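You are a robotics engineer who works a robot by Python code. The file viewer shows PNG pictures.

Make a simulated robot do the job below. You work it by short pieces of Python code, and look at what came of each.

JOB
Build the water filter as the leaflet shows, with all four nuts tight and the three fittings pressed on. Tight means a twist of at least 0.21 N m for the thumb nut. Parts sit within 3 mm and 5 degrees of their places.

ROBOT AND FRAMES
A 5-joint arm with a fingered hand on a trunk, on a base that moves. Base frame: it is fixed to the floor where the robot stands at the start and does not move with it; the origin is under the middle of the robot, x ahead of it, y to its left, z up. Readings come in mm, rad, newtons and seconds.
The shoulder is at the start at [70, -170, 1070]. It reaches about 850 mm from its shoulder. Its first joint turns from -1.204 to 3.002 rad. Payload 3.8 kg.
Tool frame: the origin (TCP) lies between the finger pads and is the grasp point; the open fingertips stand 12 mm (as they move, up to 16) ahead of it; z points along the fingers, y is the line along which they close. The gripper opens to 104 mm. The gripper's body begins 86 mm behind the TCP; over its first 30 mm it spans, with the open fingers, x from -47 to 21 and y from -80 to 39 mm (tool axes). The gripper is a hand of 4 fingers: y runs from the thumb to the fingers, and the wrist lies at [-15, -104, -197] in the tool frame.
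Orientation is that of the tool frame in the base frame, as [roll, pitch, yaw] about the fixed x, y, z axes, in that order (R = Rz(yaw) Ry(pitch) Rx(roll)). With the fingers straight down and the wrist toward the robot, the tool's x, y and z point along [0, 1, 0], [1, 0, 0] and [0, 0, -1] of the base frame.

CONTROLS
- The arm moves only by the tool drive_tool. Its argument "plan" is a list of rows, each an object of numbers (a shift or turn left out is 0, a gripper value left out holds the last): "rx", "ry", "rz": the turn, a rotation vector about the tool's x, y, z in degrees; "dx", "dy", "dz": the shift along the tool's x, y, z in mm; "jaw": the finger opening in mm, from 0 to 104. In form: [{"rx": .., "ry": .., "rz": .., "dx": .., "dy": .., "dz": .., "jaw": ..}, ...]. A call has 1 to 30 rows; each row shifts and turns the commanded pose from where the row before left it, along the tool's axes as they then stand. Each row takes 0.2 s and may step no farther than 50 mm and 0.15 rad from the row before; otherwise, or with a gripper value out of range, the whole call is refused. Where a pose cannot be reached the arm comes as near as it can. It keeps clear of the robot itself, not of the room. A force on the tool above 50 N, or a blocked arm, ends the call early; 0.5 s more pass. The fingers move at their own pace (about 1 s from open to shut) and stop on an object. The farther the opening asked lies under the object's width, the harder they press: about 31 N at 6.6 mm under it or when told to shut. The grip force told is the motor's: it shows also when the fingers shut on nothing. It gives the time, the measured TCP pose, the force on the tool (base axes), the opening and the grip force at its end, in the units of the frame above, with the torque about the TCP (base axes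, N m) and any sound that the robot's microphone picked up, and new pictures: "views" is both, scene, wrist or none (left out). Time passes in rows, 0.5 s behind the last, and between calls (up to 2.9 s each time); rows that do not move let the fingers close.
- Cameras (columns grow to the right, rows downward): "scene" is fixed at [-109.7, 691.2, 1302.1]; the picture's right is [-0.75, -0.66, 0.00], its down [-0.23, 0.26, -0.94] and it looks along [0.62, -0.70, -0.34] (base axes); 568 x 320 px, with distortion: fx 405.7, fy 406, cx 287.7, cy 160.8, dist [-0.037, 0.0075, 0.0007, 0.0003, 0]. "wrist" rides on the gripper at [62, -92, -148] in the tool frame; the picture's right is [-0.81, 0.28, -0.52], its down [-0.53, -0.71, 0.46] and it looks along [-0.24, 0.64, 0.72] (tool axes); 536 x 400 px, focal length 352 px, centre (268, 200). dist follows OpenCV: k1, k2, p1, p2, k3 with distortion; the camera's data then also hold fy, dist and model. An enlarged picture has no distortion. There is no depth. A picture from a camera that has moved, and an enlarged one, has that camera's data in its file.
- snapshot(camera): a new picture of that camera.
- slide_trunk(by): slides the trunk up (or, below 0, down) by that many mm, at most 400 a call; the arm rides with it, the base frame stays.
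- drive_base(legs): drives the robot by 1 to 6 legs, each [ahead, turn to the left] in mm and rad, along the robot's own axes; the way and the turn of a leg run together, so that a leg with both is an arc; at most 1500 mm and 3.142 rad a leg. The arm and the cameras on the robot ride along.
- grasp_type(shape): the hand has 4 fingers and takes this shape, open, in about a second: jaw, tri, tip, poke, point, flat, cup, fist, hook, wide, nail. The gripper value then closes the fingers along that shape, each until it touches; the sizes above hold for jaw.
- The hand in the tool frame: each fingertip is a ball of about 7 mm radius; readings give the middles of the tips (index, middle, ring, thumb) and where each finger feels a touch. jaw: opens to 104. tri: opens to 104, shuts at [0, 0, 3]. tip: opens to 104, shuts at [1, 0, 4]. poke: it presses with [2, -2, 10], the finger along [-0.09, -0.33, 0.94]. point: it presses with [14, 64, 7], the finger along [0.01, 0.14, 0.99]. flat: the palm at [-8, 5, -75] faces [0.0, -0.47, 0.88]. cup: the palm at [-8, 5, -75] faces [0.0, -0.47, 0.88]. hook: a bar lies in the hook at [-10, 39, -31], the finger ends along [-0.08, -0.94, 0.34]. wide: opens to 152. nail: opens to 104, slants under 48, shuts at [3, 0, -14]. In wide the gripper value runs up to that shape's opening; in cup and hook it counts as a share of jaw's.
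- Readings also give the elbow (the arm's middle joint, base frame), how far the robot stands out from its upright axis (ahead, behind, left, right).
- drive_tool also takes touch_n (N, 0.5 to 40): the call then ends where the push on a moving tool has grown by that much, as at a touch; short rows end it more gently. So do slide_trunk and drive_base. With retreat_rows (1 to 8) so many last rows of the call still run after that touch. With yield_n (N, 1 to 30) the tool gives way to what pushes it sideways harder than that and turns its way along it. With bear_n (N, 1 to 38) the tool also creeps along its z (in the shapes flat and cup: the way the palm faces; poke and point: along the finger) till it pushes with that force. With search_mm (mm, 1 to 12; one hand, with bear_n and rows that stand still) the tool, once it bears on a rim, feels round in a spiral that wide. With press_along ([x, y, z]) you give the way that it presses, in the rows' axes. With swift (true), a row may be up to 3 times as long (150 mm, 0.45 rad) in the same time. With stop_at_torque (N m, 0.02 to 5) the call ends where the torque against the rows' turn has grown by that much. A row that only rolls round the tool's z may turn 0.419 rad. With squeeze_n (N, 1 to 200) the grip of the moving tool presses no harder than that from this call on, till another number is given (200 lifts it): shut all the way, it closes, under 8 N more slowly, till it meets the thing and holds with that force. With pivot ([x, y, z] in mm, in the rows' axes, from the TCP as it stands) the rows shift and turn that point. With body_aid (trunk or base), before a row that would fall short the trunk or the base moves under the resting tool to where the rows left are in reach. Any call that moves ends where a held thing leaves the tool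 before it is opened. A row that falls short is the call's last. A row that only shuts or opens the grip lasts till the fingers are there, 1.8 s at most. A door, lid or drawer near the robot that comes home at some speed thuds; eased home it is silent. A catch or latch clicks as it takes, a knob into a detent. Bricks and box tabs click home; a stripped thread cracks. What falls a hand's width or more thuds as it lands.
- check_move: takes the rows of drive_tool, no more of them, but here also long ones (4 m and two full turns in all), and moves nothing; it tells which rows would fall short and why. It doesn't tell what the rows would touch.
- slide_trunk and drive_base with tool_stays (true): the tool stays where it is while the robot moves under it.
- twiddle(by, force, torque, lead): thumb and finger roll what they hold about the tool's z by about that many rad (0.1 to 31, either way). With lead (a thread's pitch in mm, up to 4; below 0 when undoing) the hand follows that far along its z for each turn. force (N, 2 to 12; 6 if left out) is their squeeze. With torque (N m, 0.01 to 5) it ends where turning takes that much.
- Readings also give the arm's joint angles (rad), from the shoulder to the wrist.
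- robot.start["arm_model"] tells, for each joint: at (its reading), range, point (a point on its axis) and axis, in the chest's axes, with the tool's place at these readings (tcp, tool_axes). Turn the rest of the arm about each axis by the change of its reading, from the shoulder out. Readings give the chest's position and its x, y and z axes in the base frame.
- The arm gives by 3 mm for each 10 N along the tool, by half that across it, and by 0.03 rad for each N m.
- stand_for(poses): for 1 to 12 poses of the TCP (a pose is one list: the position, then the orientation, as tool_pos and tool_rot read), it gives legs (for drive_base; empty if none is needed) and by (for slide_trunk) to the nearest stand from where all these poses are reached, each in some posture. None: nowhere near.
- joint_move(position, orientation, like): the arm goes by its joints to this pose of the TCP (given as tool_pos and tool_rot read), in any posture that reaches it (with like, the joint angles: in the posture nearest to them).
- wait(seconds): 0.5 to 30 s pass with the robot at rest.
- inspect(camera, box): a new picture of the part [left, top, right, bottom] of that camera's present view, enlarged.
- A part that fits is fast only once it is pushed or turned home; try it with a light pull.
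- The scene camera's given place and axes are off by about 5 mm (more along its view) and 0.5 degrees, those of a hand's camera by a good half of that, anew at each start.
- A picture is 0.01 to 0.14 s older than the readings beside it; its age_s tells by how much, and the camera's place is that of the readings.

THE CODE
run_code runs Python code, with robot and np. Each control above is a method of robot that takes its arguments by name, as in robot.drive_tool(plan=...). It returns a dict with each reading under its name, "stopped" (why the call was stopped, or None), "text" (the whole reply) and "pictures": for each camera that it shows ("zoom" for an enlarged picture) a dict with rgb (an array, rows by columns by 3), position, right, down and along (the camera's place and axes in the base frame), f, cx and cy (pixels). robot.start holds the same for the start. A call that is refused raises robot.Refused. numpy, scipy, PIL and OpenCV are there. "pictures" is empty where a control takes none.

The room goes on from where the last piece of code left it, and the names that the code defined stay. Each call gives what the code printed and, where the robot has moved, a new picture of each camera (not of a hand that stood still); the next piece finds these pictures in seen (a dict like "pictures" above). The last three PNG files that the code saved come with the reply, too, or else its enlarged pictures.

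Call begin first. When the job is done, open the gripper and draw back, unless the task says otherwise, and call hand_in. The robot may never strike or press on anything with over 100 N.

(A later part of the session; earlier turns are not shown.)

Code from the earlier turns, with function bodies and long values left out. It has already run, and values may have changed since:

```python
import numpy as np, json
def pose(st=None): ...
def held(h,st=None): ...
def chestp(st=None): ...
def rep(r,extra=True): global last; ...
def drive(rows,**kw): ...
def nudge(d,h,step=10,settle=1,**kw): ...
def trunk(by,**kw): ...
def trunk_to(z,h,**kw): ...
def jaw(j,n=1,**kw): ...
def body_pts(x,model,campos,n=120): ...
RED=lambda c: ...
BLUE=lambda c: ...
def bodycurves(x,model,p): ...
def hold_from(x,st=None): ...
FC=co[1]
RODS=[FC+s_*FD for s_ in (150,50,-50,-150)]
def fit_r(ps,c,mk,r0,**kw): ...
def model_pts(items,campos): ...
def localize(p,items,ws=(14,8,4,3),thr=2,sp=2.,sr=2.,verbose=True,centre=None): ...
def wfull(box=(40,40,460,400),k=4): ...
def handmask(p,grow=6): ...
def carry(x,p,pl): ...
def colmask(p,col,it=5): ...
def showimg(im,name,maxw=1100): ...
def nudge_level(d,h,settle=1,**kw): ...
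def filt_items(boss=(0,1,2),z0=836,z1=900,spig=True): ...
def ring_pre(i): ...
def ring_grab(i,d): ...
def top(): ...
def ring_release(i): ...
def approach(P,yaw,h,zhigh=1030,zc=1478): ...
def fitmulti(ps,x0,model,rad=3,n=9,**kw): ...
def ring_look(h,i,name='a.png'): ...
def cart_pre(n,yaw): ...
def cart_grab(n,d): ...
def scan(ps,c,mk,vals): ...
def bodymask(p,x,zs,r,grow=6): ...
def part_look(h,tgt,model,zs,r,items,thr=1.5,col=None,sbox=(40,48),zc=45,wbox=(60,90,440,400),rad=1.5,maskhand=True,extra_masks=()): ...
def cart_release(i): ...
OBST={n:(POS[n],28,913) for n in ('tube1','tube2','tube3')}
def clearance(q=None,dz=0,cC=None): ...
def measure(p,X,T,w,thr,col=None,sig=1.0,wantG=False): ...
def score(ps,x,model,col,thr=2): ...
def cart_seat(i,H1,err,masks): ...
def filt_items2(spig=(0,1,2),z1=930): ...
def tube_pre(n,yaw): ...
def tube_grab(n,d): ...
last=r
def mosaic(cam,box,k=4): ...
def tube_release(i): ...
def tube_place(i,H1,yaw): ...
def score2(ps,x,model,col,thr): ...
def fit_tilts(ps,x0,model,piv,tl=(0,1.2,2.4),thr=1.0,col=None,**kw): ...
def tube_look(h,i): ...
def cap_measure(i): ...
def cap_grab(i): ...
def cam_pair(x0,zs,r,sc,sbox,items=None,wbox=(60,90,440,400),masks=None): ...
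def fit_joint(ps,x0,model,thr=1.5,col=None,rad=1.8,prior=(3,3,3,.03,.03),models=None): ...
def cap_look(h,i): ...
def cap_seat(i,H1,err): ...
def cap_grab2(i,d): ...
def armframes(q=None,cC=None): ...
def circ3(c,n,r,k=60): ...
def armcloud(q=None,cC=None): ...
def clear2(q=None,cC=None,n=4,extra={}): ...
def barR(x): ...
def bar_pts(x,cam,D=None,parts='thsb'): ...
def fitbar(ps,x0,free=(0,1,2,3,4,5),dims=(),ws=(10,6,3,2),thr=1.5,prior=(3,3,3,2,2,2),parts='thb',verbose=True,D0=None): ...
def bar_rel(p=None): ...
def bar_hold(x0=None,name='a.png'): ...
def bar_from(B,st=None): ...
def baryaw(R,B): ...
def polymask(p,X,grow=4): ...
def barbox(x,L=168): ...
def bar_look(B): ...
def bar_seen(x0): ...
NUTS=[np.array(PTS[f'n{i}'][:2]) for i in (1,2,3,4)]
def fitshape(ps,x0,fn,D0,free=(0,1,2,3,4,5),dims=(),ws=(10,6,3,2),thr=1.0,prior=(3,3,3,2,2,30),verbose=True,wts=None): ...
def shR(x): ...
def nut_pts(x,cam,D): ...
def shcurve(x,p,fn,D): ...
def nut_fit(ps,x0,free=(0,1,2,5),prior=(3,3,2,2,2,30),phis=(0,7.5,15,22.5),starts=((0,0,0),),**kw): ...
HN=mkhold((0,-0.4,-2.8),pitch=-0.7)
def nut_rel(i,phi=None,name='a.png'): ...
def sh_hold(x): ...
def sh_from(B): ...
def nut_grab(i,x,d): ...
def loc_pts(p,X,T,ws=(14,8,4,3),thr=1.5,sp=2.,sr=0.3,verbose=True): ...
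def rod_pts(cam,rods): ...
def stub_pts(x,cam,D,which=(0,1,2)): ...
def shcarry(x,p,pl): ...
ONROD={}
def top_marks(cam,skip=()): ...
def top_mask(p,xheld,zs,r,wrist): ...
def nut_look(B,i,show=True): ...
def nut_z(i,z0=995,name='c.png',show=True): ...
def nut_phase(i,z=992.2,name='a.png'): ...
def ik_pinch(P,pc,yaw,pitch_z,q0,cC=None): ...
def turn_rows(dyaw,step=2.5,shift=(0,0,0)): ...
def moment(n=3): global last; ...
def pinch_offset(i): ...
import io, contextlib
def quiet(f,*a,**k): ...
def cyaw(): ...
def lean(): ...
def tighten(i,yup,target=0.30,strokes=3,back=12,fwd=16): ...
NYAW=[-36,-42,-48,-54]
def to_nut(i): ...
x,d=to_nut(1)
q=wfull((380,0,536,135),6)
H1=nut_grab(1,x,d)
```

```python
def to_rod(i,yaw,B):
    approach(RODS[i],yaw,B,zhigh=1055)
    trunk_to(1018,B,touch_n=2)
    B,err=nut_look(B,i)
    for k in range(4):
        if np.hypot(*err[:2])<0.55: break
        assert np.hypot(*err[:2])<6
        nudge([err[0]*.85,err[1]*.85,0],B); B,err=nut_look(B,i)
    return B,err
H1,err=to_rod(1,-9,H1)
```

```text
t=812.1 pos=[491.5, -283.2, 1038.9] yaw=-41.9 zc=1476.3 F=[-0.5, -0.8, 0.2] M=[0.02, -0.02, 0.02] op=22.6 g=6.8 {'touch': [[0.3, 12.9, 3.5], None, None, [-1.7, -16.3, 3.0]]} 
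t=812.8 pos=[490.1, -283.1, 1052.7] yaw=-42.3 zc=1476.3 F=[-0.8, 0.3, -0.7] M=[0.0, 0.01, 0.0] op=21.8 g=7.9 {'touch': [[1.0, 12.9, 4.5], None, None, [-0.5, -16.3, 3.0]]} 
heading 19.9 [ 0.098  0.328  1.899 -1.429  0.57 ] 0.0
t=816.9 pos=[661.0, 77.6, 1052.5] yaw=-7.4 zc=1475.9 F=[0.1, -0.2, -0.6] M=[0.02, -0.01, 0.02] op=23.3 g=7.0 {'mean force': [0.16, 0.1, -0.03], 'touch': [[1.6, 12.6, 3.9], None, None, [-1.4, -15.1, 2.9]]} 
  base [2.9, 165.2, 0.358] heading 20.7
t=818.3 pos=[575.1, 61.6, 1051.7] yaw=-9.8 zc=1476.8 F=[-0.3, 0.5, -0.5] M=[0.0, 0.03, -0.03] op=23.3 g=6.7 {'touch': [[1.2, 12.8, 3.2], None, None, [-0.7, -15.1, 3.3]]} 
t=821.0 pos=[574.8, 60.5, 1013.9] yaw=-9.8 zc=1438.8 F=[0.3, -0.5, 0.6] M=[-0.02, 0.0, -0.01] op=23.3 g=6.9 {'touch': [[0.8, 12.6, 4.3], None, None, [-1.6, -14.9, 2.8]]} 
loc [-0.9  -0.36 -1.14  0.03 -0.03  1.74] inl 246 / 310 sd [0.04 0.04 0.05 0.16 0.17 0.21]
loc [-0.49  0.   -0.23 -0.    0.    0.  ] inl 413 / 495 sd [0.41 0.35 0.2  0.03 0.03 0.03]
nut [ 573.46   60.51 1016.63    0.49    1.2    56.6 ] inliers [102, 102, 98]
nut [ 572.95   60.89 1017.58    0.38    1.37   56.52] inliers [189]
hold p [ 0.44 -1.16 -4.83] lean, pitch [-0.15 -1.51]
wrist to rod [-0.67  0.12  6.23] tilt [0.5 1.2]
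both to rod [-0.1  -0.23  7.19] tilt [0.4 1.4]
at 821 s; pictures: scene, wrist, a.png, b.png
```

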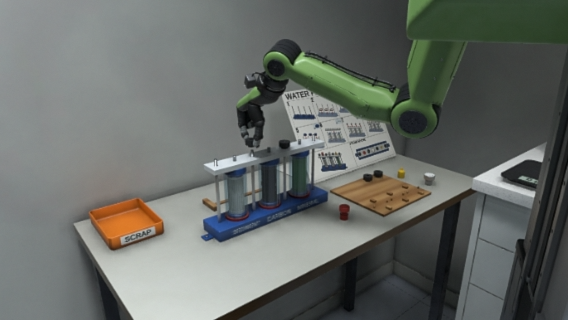

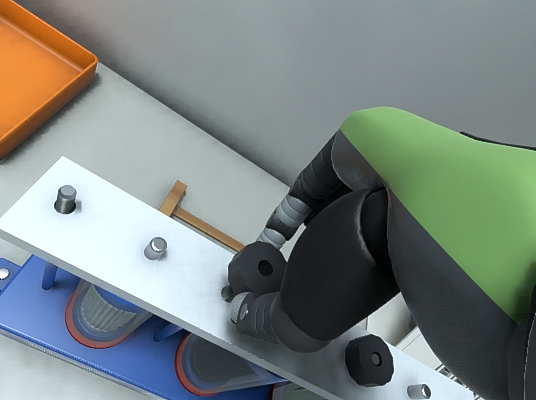

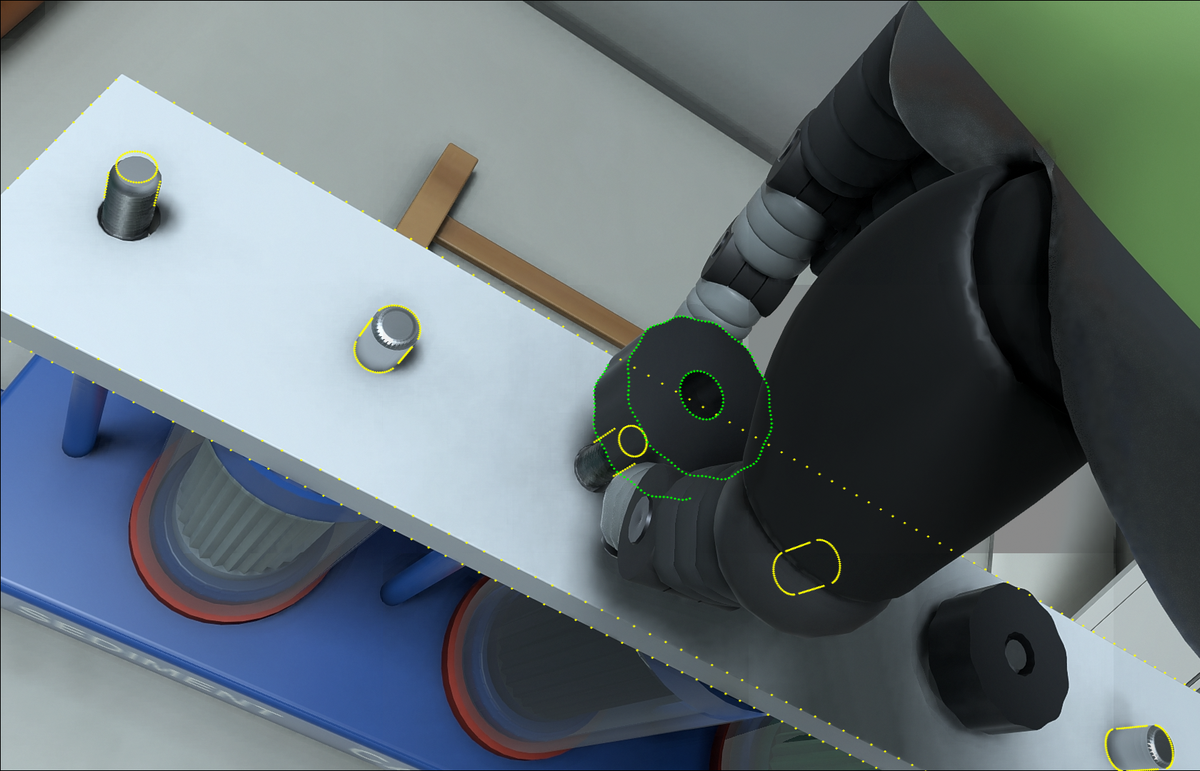

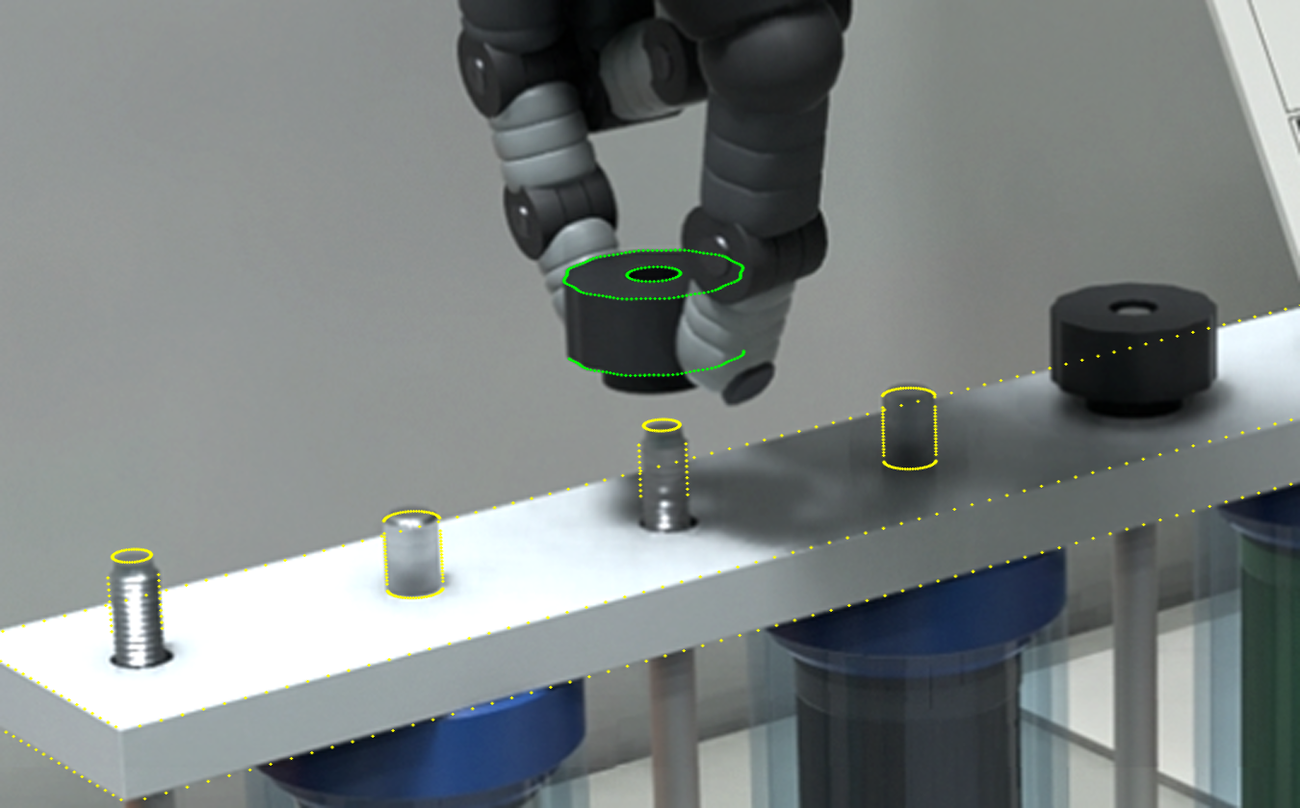

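```python
XBF=np.r_[FC,974.2,0,0,0]
H1,err=nut_look(H1,1)
```

```text
loc [-0.47  0.29 -1.08  0.05 -0.02  2.1 ] inl 253 / 319 sd [0.04 0.05 0.05 0.18 0.16 0.2 ]
loc [ 0.2   0.15 -0.3  -0.    0.    0.  ] inl 422 / 521 sd [0.39 0.34 0.19 0.03 0.03 0.03]
nut [ 573.44   61.55 1017.59    0.33    1.47   56.63] inliers [103, 103, 102]
nut [ 573.36   61.6  1017.72    0.33    1.53   56.52] inliers [191]
hold p [ 0.46 -1.21 -4.9 ] lean, pitch [-0.22 -1.66]
wrist to rod [-0.56 -0.87  7.19] tilt [0.3 1.5]
both to rod [-0.46 -0.92  7.33] tilt [0.3 1.5]
at 821 s; pictures: a.png, b.png
```

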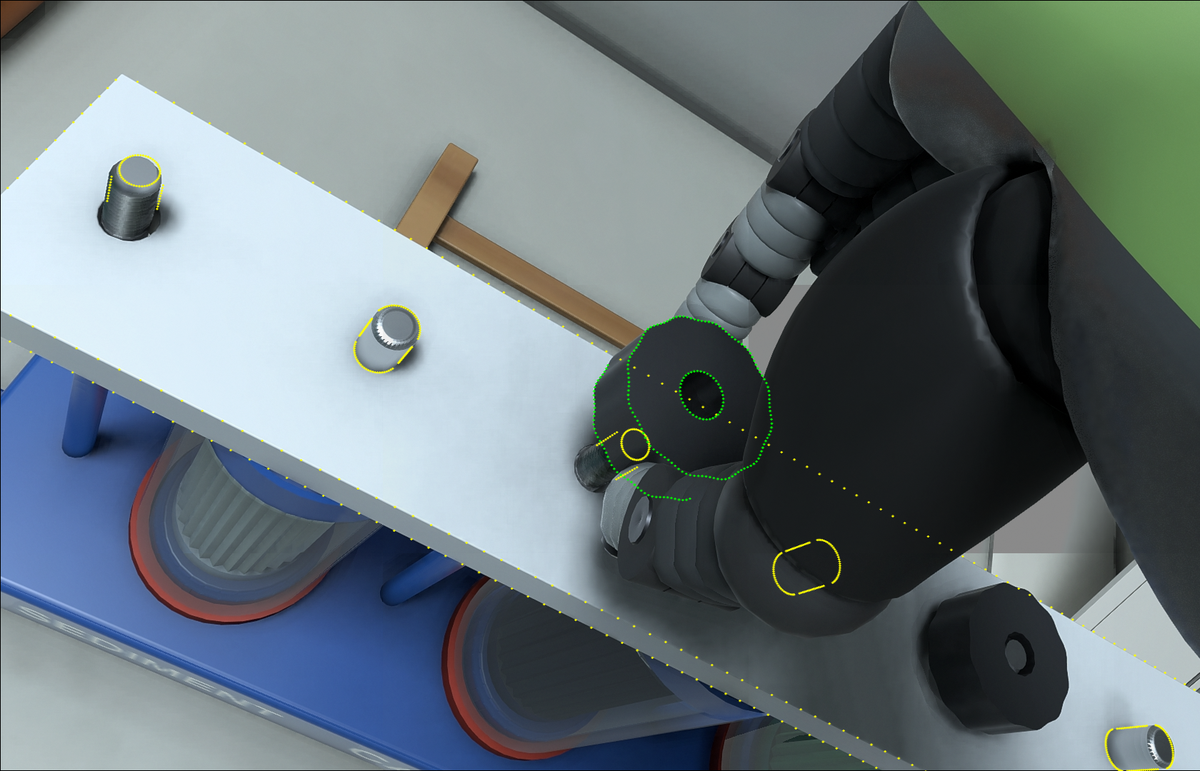

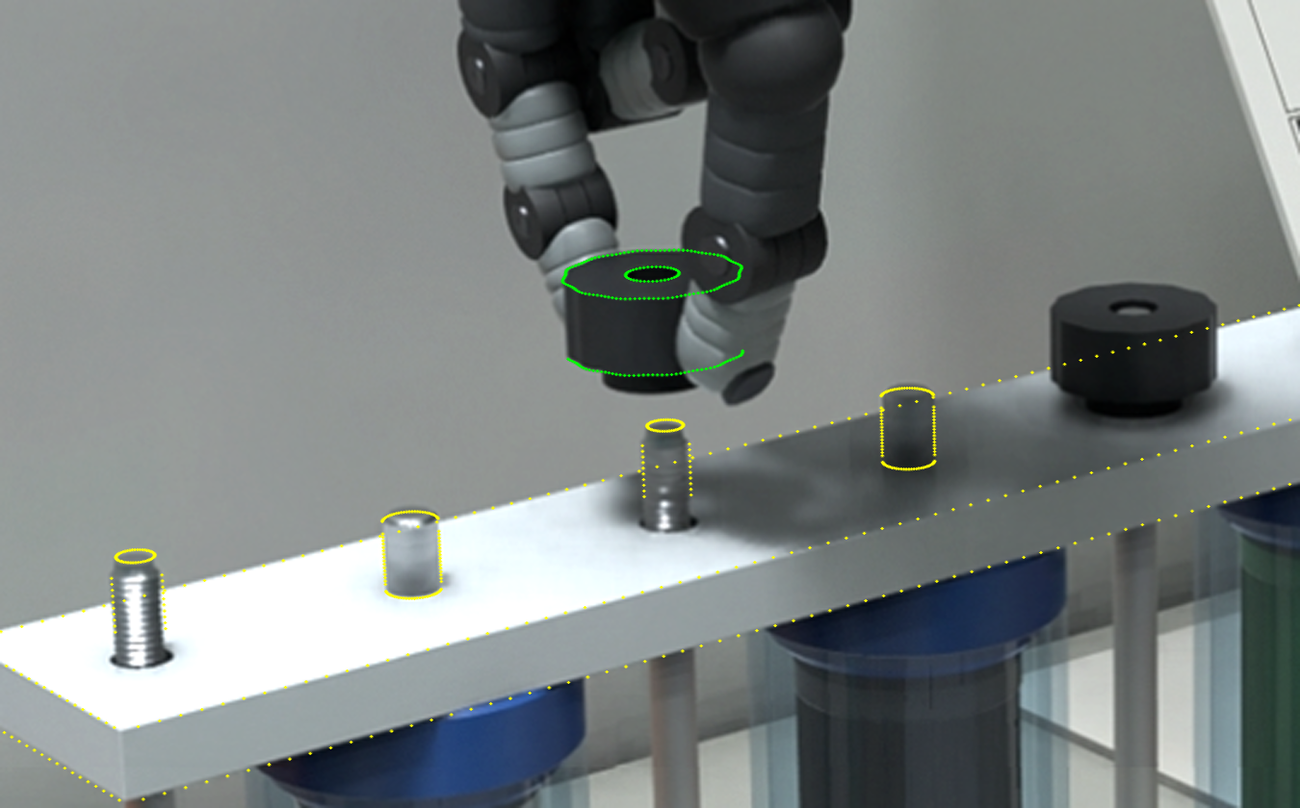

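```python
XBF=np.r_[564.4,11.1,974.2,0,0,0]
nudge_level([-0.75,-0.6,0],H1)
H1,err=nut_look(H1,1)
for k in range(3):
    if np.hypot(*err[:2])<0.6: break
    nudge([err[0]*.85,err[1]*.85,0],H1); H1,err=nut_look(H1,1)
assert np.hypot(*err[:2])<0.9
r=trunk(-err[2]-17.5,touch_n=2)
H1,err=nut_look(H1,1)
```

```text
t=821.7 pos=[573.3, 60.1, 1013.3] yaw=-8.8 zc=1438.9 F=[-0.9, 0.6, -0.1] M=[-0.02, 0.01, 0.02] op=23.3 g=6.8 {'touch': [[0.7, 13.0, 3.8], None, None, [-0.9, -14.7, 2.4]]} 
loc [-0.25 -0.71 -0.77  1.69 -0.02  6.07] inl 248 / 296 sd [0.05 0.11 0.09 0.5  0.15 0.26]
loc [-0.03  0.   -0.26 -0.    0.    0.  ] inl 417 / 492 sd [0.32 0.28 0.16 0.03 0.03 0.03]
nut [ 572.44   60.6  1016.88    0.34   -0.38   57.86] inliers [101, 101, 100]
nut [ 571.96   60.92 1017.73    0.28   -0.33   57.78] inliers [193]
hold p [ 0.6  -1.46 -5.36] lean, pitch [-0.23 -1.51]
wrist to rod [-0.17  0.08  6.48] tilt [ 0.3 -0.4]
both to rod [ 0.32 -0.22  7.33] tilt [ 0.3 -0.3]
t=824.0 pos=[573.1, 59.9, 992.2] yaw=-8.6 zc=1419.0 F=[0.3, -0.6, -0.7] M=[-0.01, 0.0, -0.03] op=23.7 g=6.9 {'touch': [[0.4, 13.5, 4.0], None, None, [-1.2, -14.9, 2.5]]} STOP: the force on the tool changed by as much as was asked; the commanded pose is now the measured one
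loc [-0.03 -0.04 -1.65  0.93 -0.02  2.47] inl 217 / 266 sd [0.05 0.09 0.07 0.41 0.15 0.36]
loc [ 0.03 -0.05 -0.33 -0.    0.    0.  ] inl 380 / 452 sd [0.32 0.28 0.17 0.03 0.03 0.03]
nut [572.3   60.69 995.67  -0.06   0.36  57.83] inliers [101, 101, 99]
nut [572.42  60.6  995.44  -0.     0.37  57.9 ] inliers [195]
hold p [ 0.31 -0.73 -4.98] lean, pitch [-0.57 -2.12]
wrist to rod [  0.22   0.12 -14.73] tilt [-0.1  0.4]
both to rod [  0.1    0.19 -14.96] tilt [-0.   0.4]
at 824 s; pictures: scene, wrist, a.png, b.png
```

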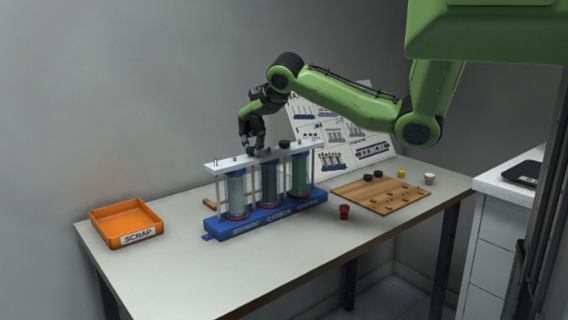

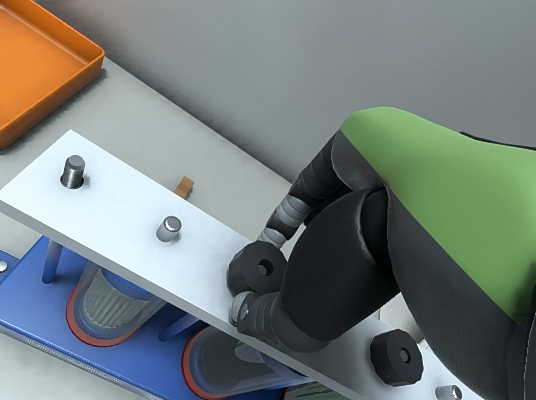

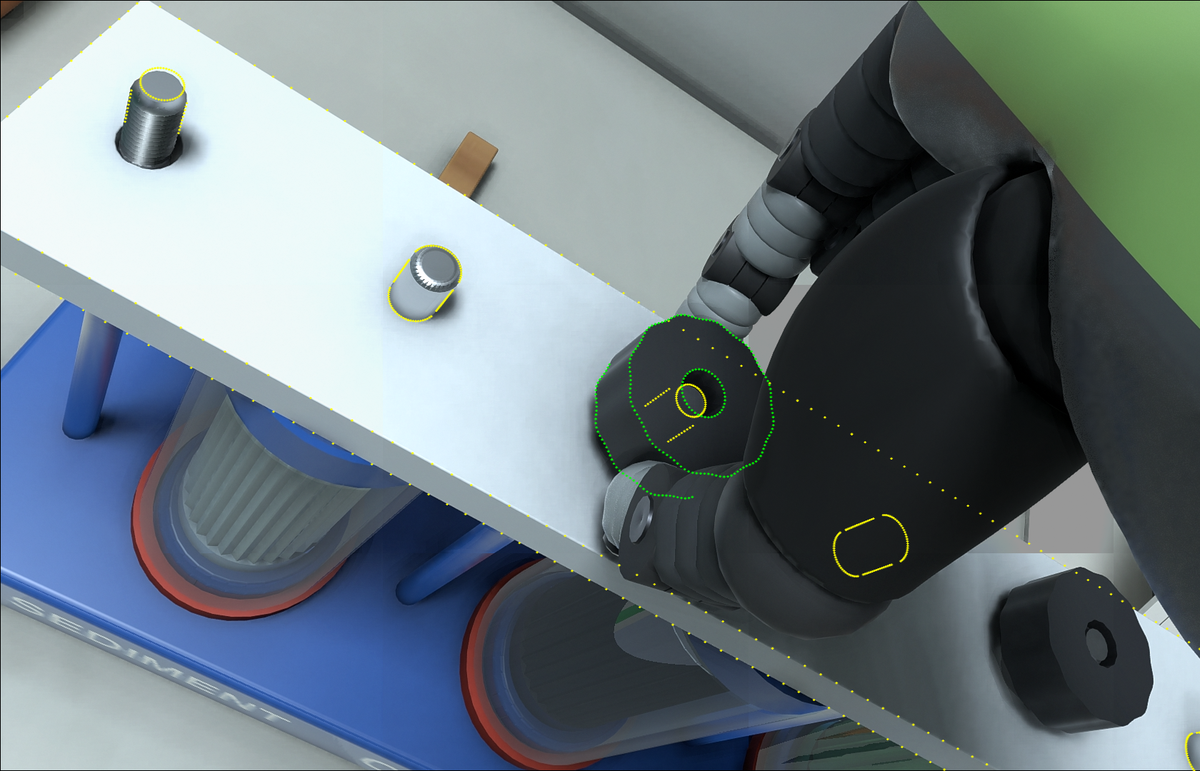

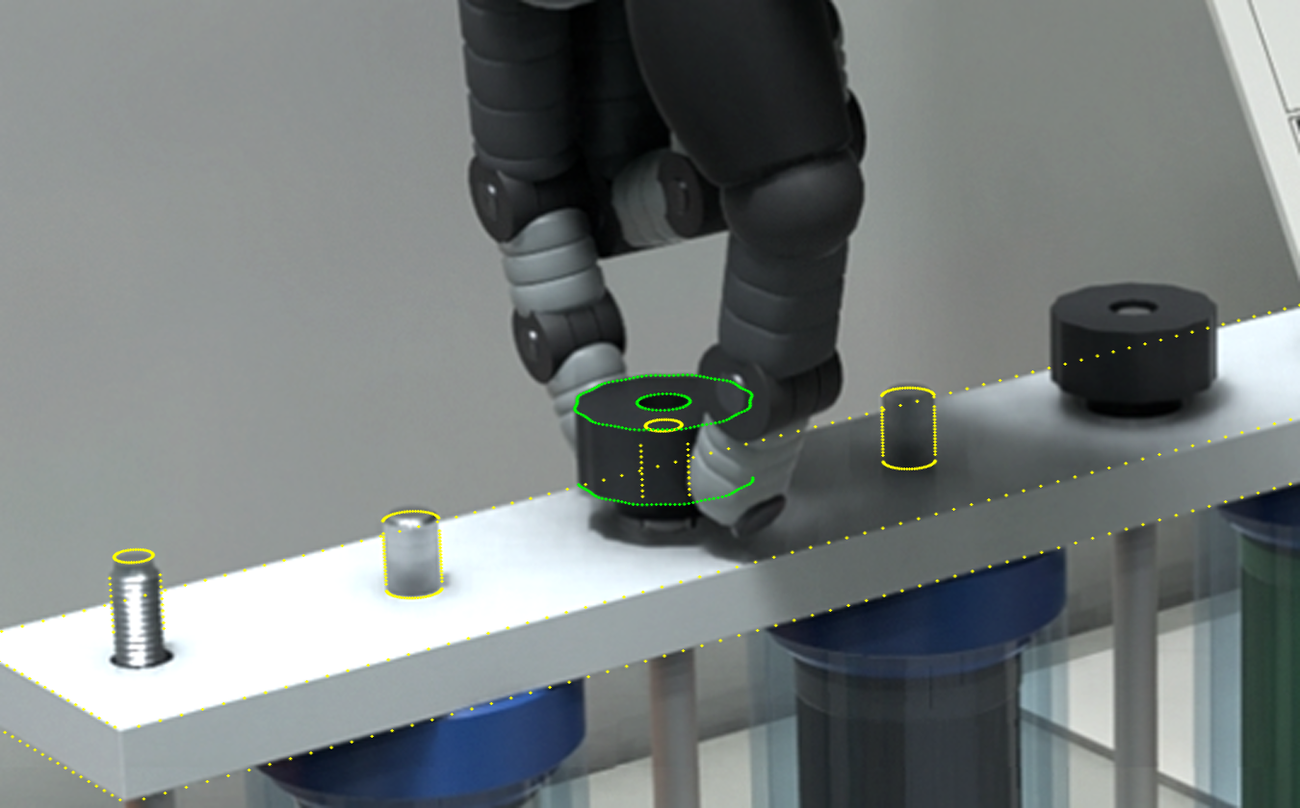

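```python
r=rep(robot.twiddle(by=18,force=7,lead=0.6,torque=0.1))
x=nut_z(1,993)
x=nut_phase(1)
```

```text
t=860.0 pos=[574.3, 61.6, 989.1] yaw=-8.6 zc=1418.9 F=[0.5, 0.8, 0.5] M=[0.0, 0.0, -0.02] op=33.8 g=0.0 {'fingers rolled': 14.015, 'strokes': 18} STOP: the twist at the wrist rose to the torque asked for
nut [572.35  60.55 992.07   0.     0.    25.57] inliers [102, 101, 100, 99, 99, 96]
nut [573.86  61.57 991.11   0.     0.     1.35] inliers [103, 103, 102, 64]
phase 1.4 nut in hand [-0.1 -0.4 -2. ]
at 860 s; pictures: scene, wrist, c.png, a.png
```

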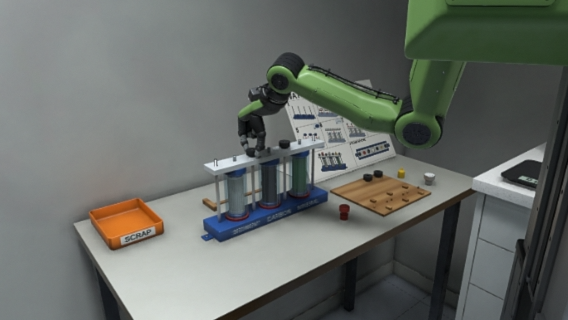

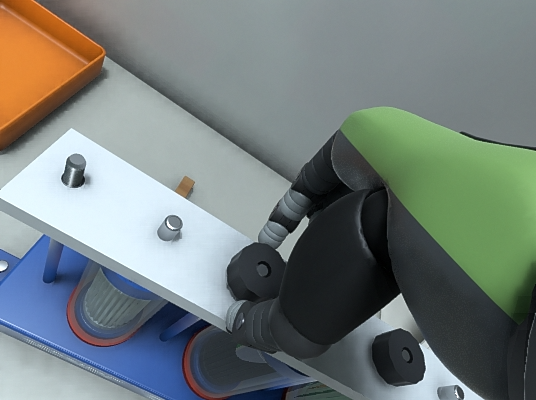

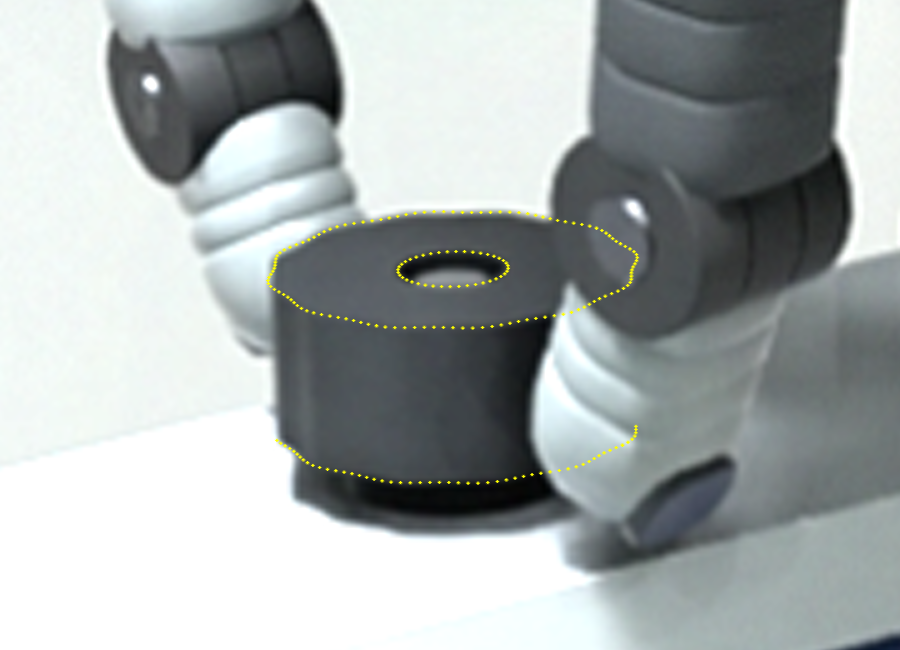

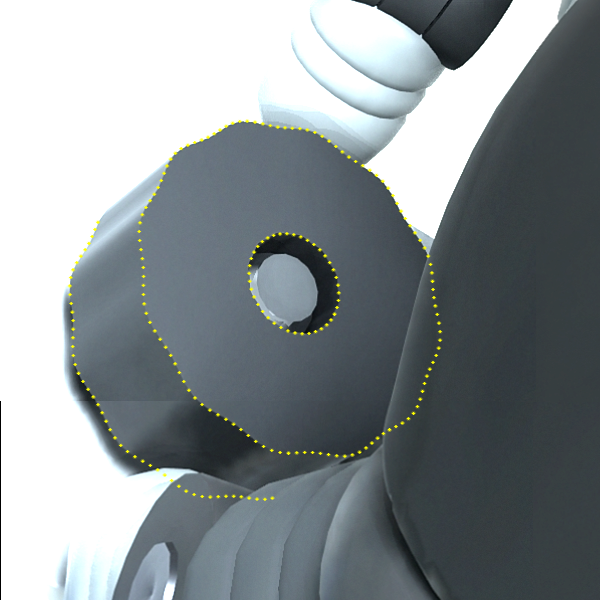

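```python
def tighten(i,yup,target=0.285,strokes=3,back=12,fwd=16,sq=28):
    best=0
    for s_ in range(strokes):
        if last['opening']<36: quiet(jaw,40,n=2)
        quiet(drive,turn_rows(yup+back-cyaw(),step=4)+[{}])
        x,d=quiet(pinch_offset,i); assert np.linalg.norm(d)<4,d
        if np.linalg.norm(d)>1.0: quiet(drive,turn_rows(0,shift=d*.85)+[{}]); x,d=quiet(pinch_offset,i)
        print(f'stroke {s_}: phase {x[5]%30:.1f} offset',d.round(1),'lean',round(lean(),1))
        quiet(jaw,10,n=2,squeeze_n=8); quiet(jaw,10,n=2,squeeze_n=sq); M=np.zeros(3); F=np.zeros(3); done=False; top_=0; hits=0
        while cyaw()>yup-fwd:
            sh=np.clip(F/np.array([8,8,6]),-.8,.8)*(np.abs(F)>2)
            r=quiet(drive,turn_rows(-4 if M[2]<target-0.06 else -2.5,step=2,shift=sh)+[{}])
            M,F=moment(2 if M[2]<target-0.1 else 4); x=quiet(nut_phase,i)
            ex={k:v for k,v in r.items() if 'sound' in k or 'hear' in k}
            print(f'  yaw {cyaw():.1f} phase {x[5]%30:.1f} M',M.round(3),'F',F.round(1),r['stopped'] or '',ex or '')
            top_=max(top_,M[2]); hits+=M[2]>target
            if hits>=2 or M[2]>target+0.03: done=True; break
            if np.linalg.norm(F)>12 or r['stopped'] or ex: done=None; break
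            if top_>0.2 and M[2]<top_-0.1: print('  slipped'); break
        quiet(jaw,40,n=2)
        if done or done is None: break
    x=quiet(nut_phase,i,name='b.png'); print('released: phase',round(x[5]%30,1))
    quiet(drive,turn_rows(yup-cyaw(),step=4)+[{}])
    return done
r=rep(robot.twiddle(by=2,force=12,torque=0.2))
x=nut_phase(1)
tighten(1,-8.6,strokes=3)
```

```text
t=897.3 pos=[571.4, 65.7, 989.2] yaw=-5.5 zc=1418.9 F=[0.3, -0.4, 0.0] M=[0.02, -0.04, -0.02] op=45.6 g=0.2 {'fingers rolled': 1.012, 'strokes': 2} STOP: it turns too hard, or the strokes slip, at about 0.04 N m
nut [572.19  61.54 992.22   0.     0.     3.03] inliers [86, 85, 85, 84]
phase 3.0 nut in hand [-4.1  1.3 -2.9]
Traceback (most recent call last):
  File "code164", line 28, in <module>
    tighten(1,-8.6,strokes=3)
    ~~~~~~~^^^^^^^^^^^^^^^^^^
  File "code164", line 7, in tighten
    x,d=quiet(pinch_offset,i); assert np.linalg.norm(d)<4,d
                                      ^^^^^^^^^^^^^^^^^^^
AssertionError: [ 1.334 -4.09   0.008]
at 898 s; pictures: scene, wrist, a.png
```

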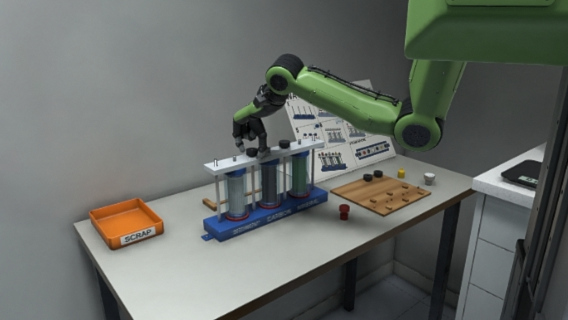

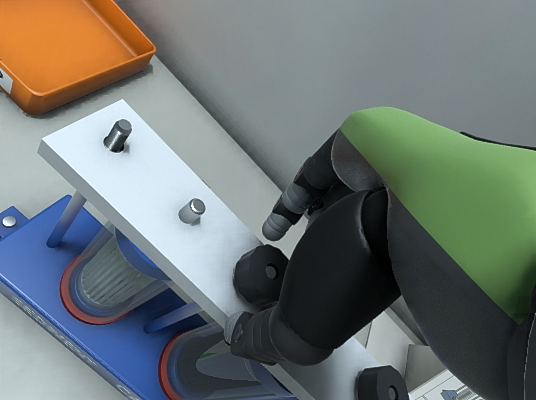

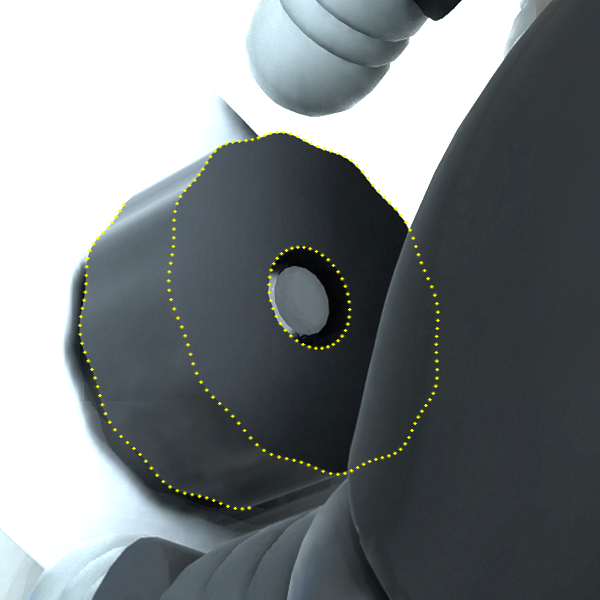

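```python
x,d=pinch_offset(1)
drive(turn_rows(0,shift=d*.9)+[{}]); print(pose()[1][2], lean())
x,d=pinch_offset(1)
tighten(1,-8.6,strokes=3)
```

```text
nut [572.32  61.39 992.18   0.     0.     2.94] inliers [78, 77, 76, 76]
phase 2.9 nut in hand [-4.9  0.9 -2.3]
pinch to nut middle [ 1.36 -4.1  -0.03]
t=898.9 pos=[572.5, 60.4, 989.1] yaw=3.4 zc=1418.9 F=[-0.1, -0.1, 0.8] M=[-0.01, -0.02, 0.02] op=45.6 g=0.1  
[-0.12   0.045 -0.992] -6.875493541569878
nut [571.75  59.78 992.14   0.     0.     2.82] inliers [100, 99, 99, 51]
phase 2.8 nut in hand [-0.9 -0.6 -3. ]
pinch to nut middle [-0.43 -0.19  0.13]
stroke 0: phase 2.9 offset [-0.4 -0.2  0.1] lean -6.9
  yaw -0.5 phase 2.9 M [-0.045 -0.04   0.03 ] F [-0.3 -3.9 -0.2]  
  yaw -4.3 phase 2.3 M [-0.02  -0.025  0.135] F [-1.2 -3.8  0.8]  
  yaw -8.2 phase 2.4 M [-0.01   0.     0.155] F [ 1.4 -2.   1.1]  
  yaw -12.1 phase 2.0 M [-0.045 -0.025  0.195] F [ 2.7 -0.9  1.5]  
  yaw -16.2 phase 28.0 M [-0.01  -0.03   0.242] F [2.6 0.2 1.4]  
  yaw -18.5 phase 26.4 M [-0.012 -0.02   0.258] F [ 1.  -0.   1.4]  
  yaw -21.2 phase 26.3 M [-0.05  -0.03   0.222] F [ 0.7  0.8 -0.1]  
  yaw -25.1 phase 22.9 M [-0.022 -0.015  0.238] F [2.3 0.8 1.4]  
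stroke 1: phase 23.0 offset [ 0.1  0.1 -0. ] lean -7.1
  yaw -0.4 phase 22.5 M [ 0.005 -0.01   0.075] F [0.5 1.7 0.2]  
  yaw -4.2 phase 22.5 M [-0.03   0.005  0.145] F [ 0.1 -0.   1.4]  
  yaw -8.3 phase 17.5 M [-0.025 -0.015  0.265] F [ 0.2 -2.9  1.9]  
  yaw -10.7 phase 13.5 M [-0.032  0.038  0.283] F [ 0.5 -3.4  2.3]  
  yaw -13.0 phase 10.5 M [-0.017  0.02   0.298] F [ 0.8 -2.8  0.2]  
  yaw -15.6 phase 7.5 M [-0.04   0.008  0.292] F [-1.  -0.8  0.9]  
released: phase 8.3
at 943 s; pictures: scene, wrist, a.png, b.png
```

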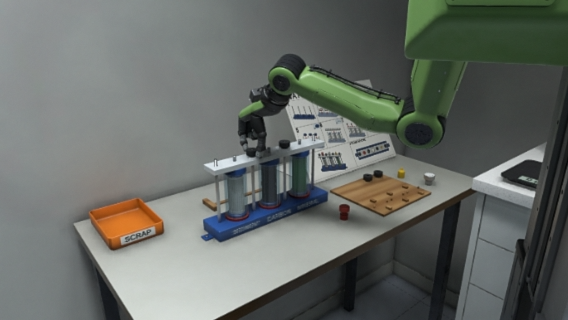

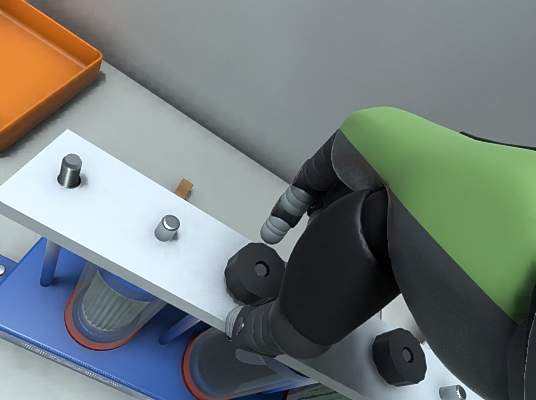

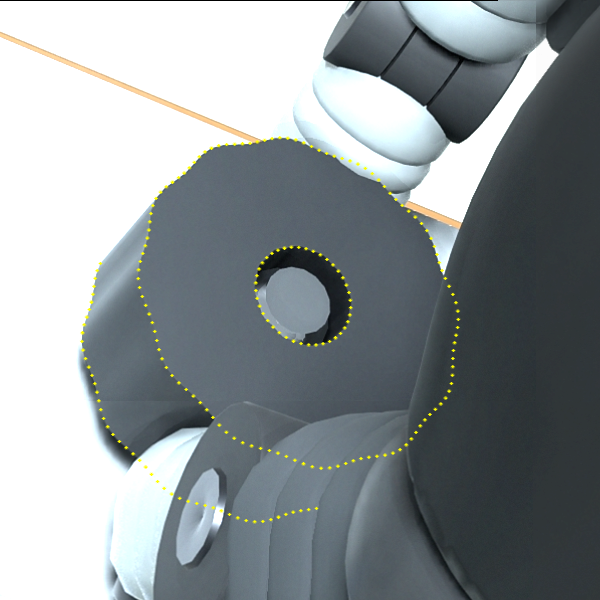

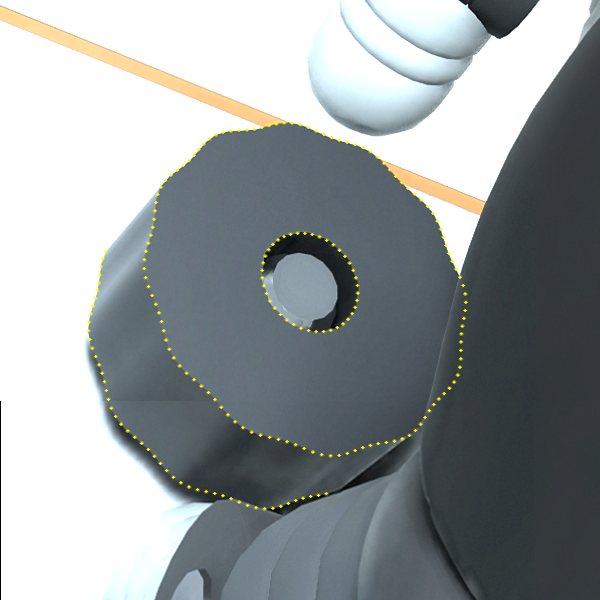

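```python
ONROD[1]=992.1; OBST['nut1']=(np.array(RODS[1]),15,993)
jaw(46,n=1); trunk(40,touch_n=4)
x,d=to_nut(2)
H1=nut_grab(2,x,d)
```

```text
t=943.6 pos=[574.0, 59.6, 989.9] yaw=-8.8 zc=1417.9 F=[0.8, -0.1, 0.4] M=[-0.01, 0.02, 0.01] op=44.1 g=0.1 {'mean force': [-0.46, 0.22, -0.01]} 
t=946.6 pos=[573.6, 60.0, 1027.5] yaw=-8.9 zc=1458.1 F=[-0.8, -0.4, -0.4] M=[0.02, -0.04, -0.02] op=44.1 g=0.0  
t=947.6 pos=[574.0, 58.2, 1048.0] yaw=-8.9 zc=1477.1 F=[-0.8, 0.3, 0.7] M=[0.01, 0.0, -0.03] op=44.1 g=0.1  
heading -17.0 [ 0.423  0.325  1.384 -1.23   0.496] 0.0
t=951.4 pos=[393.4, -261.9, 1048.5] yaw=-45.6 zc=1477.2 F=[0.5, -0.8, -0.2] M=[-0.03, -0.01, 0.01] op=44.1 g=0.0 {'mean force': [0.19, -0.1, 0.07]} 
  base [3.0, 171.1, -0.28] heading -16.2
t=953.1 pos=[484.6, -340.3, 1044.1] yaw=-48.7 zc=1477.2 F=[0.1, -0.6, -0.2] M=[0.0, 0.0, -0.02] op=44.3 g=0.0  
[(56.0, 'bar0', 'cam'), (107.3, 'bar0', 'wrist'), (122.0, 'bar0', 'flange'), (123.1, 'bar0', 'forearm')]
t=955.9 pos=[482.7, -340.6, 858.1] yaw=-48.9 zc=1290.6 F=[0.2, 0.3, 0.2] M=[-0.02, -0.01, 0.01] op=44.3 g=0.0  
nut [ 483.22 -339.89  825.27    0.      0.     -2.37] inliers [41, 38, 38, 34]
to nut [  0.82   0.38 -35.63]
t=956.4 pos=[484.8, -339.9, 857.0] yaw=-48.7 zc=1290.6 F=[-0.2, -0.2, 0.1] M=[-0.02, 0.0, 0.0] op=44.3 g=0.0  
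t=959.1 pos=[484.9, -338.3, 822.1] yaw=-48.7 zc=1255.7 F=[-0.1, -0.3, -0.4] M=[0.0, 0.01, 0.0] op=44.3 g=0.1  
nut [ 482.16 -339.    825.92    0.      0.     -7.39] inliers [89, 85, 51, 42]
to nut [-2.45 -1.02  1.02]
t=959.6 pos=[483.4, -338.5, 821.9] yaw=-48.8 zc=1255.7 F=[-0.3, 0.4, 1.0] M=[-0.03, 0.02, 0.0] op=44.3 g=0.0  
nut [ 482.73 -338.66  825.52    0.      0.     -7.33] inliers [99, 98, 98, 59]
to nut [-0.38 -0.49  0.83]
hold p [-0.61 -0.27 -3.63] lean, pitch [-0.06 -0.78]
t=960.9 pos=[483.4, -338.4, 821.7] yaw=-48.8 zc=1255.7 F=[0.6, 0.0, -0.3] M=[0.02, 0.05, 0.01] op=19.9 g=3.7 {'mean force': [0.15, 0.13, -0.1], 'touch': [[-0.6, 14.2, 4.9], None, None, [0.5, -15.3, 3.6]]} 
t=961.7 pos=[483.6, -339.6, 821.4] yaw=-48.8 zc=1255.7 F=[0.3, 0.3, 0.5] M=[-0.04, 0.01, -0.04] op=21.2 g=7.3 {'mean force': [-0.02, 0.08, -0.39], 'touch': [[0.1, 14.0, 4.0], None, None, [-0.3, -14.6, 2.5]]} 
t=962.8 pos=[484.4, -340.7, 850.4] yaw=-48.7 zc=1283.7 F=[-0.1, 0.0, 0.0] M=[0.0, -0.01, -0.01] op=21.2 g=7.3 {'touch': [[-0.7, 14.4, 5.2], None, None, [0.1, -14.7, 2.1]]} 
nut [ 483.96 -340.79  854.52    0.05    0.34   -6.71] inliers [95, 95, 95]
hold p [-0.4  -0.16 -4.12] lean, pitch [-0.17 -1.04]
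at 963 s; pictures: scene, wrist, a.png, b.png
```

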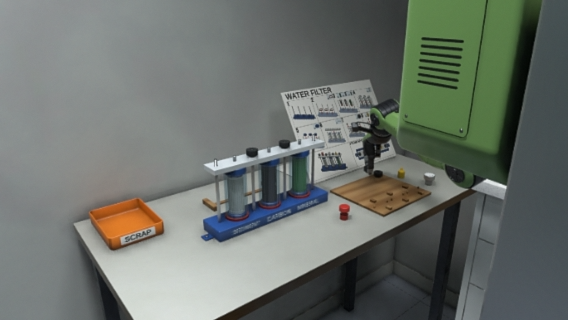

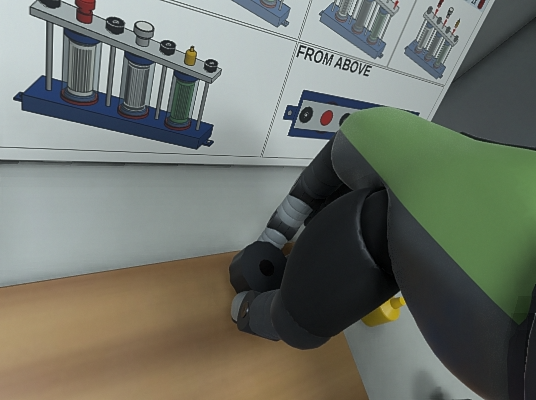

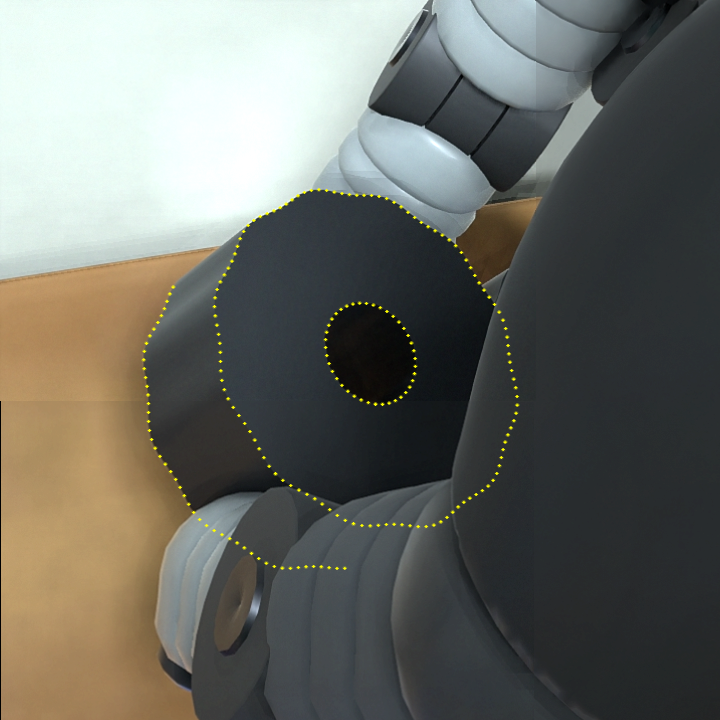

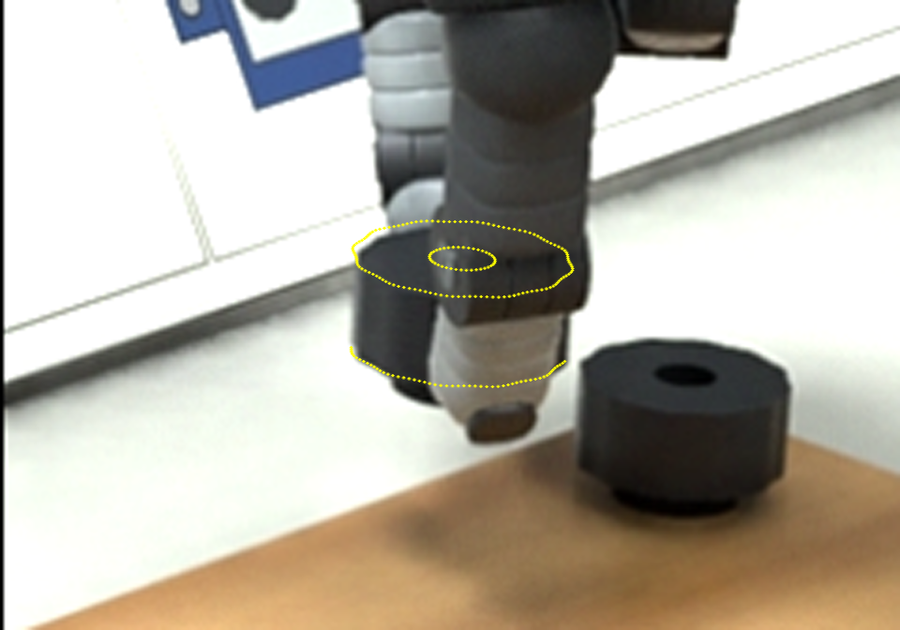

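```python
H1,err=to_rod(0,-5,H1)
```

```text
t=965.6 pos=[482.5, -340.3, 1044.9] yaw=-48.7 zc=1478.3 F=[0.3, -0.4, -0.3] M=[0.0, 0.0, 0.0] op=21.2 g=6.5 {'touch': [[-0.7, 13.8, 3.9], None, None, [0.3, -14.2, 2.4]]} 
heading 35.6 [ 0.022  0.464  1.933 -1.464  0.818] 0.0
t=969.9 pos=[698.1, 222.1, 1046.3] yaw=2.1 zc=1478.3 F=[-0.7, -0.6, -0.7] M=[0.01, -0.02, -0.01] op=20.9 g=7.3 {'mean force': [0.02, 0.1, -0.02], 'touch': [[-0.1, 13.6, 4.1], None, None, [0.0, -14.2, 3.4]]} 
  base [-0.1, 168.2, 0.61] heading 34.8
t=972.0 pos=[589.7, 159.7, 1051.0] yaw=-3.7 zc=1478.3 F=[0.3, 0.2, 0.0] M=[-0.01, 0.0, -0.02] op=20.5 g=6.6 {'touch': [[-0.5, 13.7, 4.3], None, None, [-0.1, -14.0, 3.1]]} 
t=974.9 pos=[588.4, 159.6, 1012.6] yaw=-3.7 zc=1444.0 F=[-0.2, 0.8, -0.4] M=[-0.01, 0.02, 0.0] op=22.1 g=7.1 {'touch': [[0.1, 14.1, 3.8], None, None, [0.4, -13.9, 2.6]]} 
loc [-1.43  0.83  2.61 -0.    0.01  0.03] inl 67 / 69 sd [0.15 0.1  0.35 0.15 0.15 0.17]
loc [-0.47  0.02 -0.09 -0.    0.   -0.  ] inl 223 / 248 sd [0.51 0.42 0.25 0.02 0.02 0.02]
nut [ 587.2   160.39 1019.37    0.33   -0.39   36.67] inliers [105, 105, 82]
nut [ 588.31  159.69 1017.36    0.57   -0.17   36.69] inliers [184]
hold p [-0.65  1.43 -2.12] lean, pitch [ 0.41 -0.98]
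wrist to rod [ 0.63 -0.93  8.97] tilt [ 0.3 -0.4]
both to rod [-0.4  -0.31  6.96] tilt [ 0.6 -0.2]
at 975 s; pictures: scene, wrist, a.png, b.png
```

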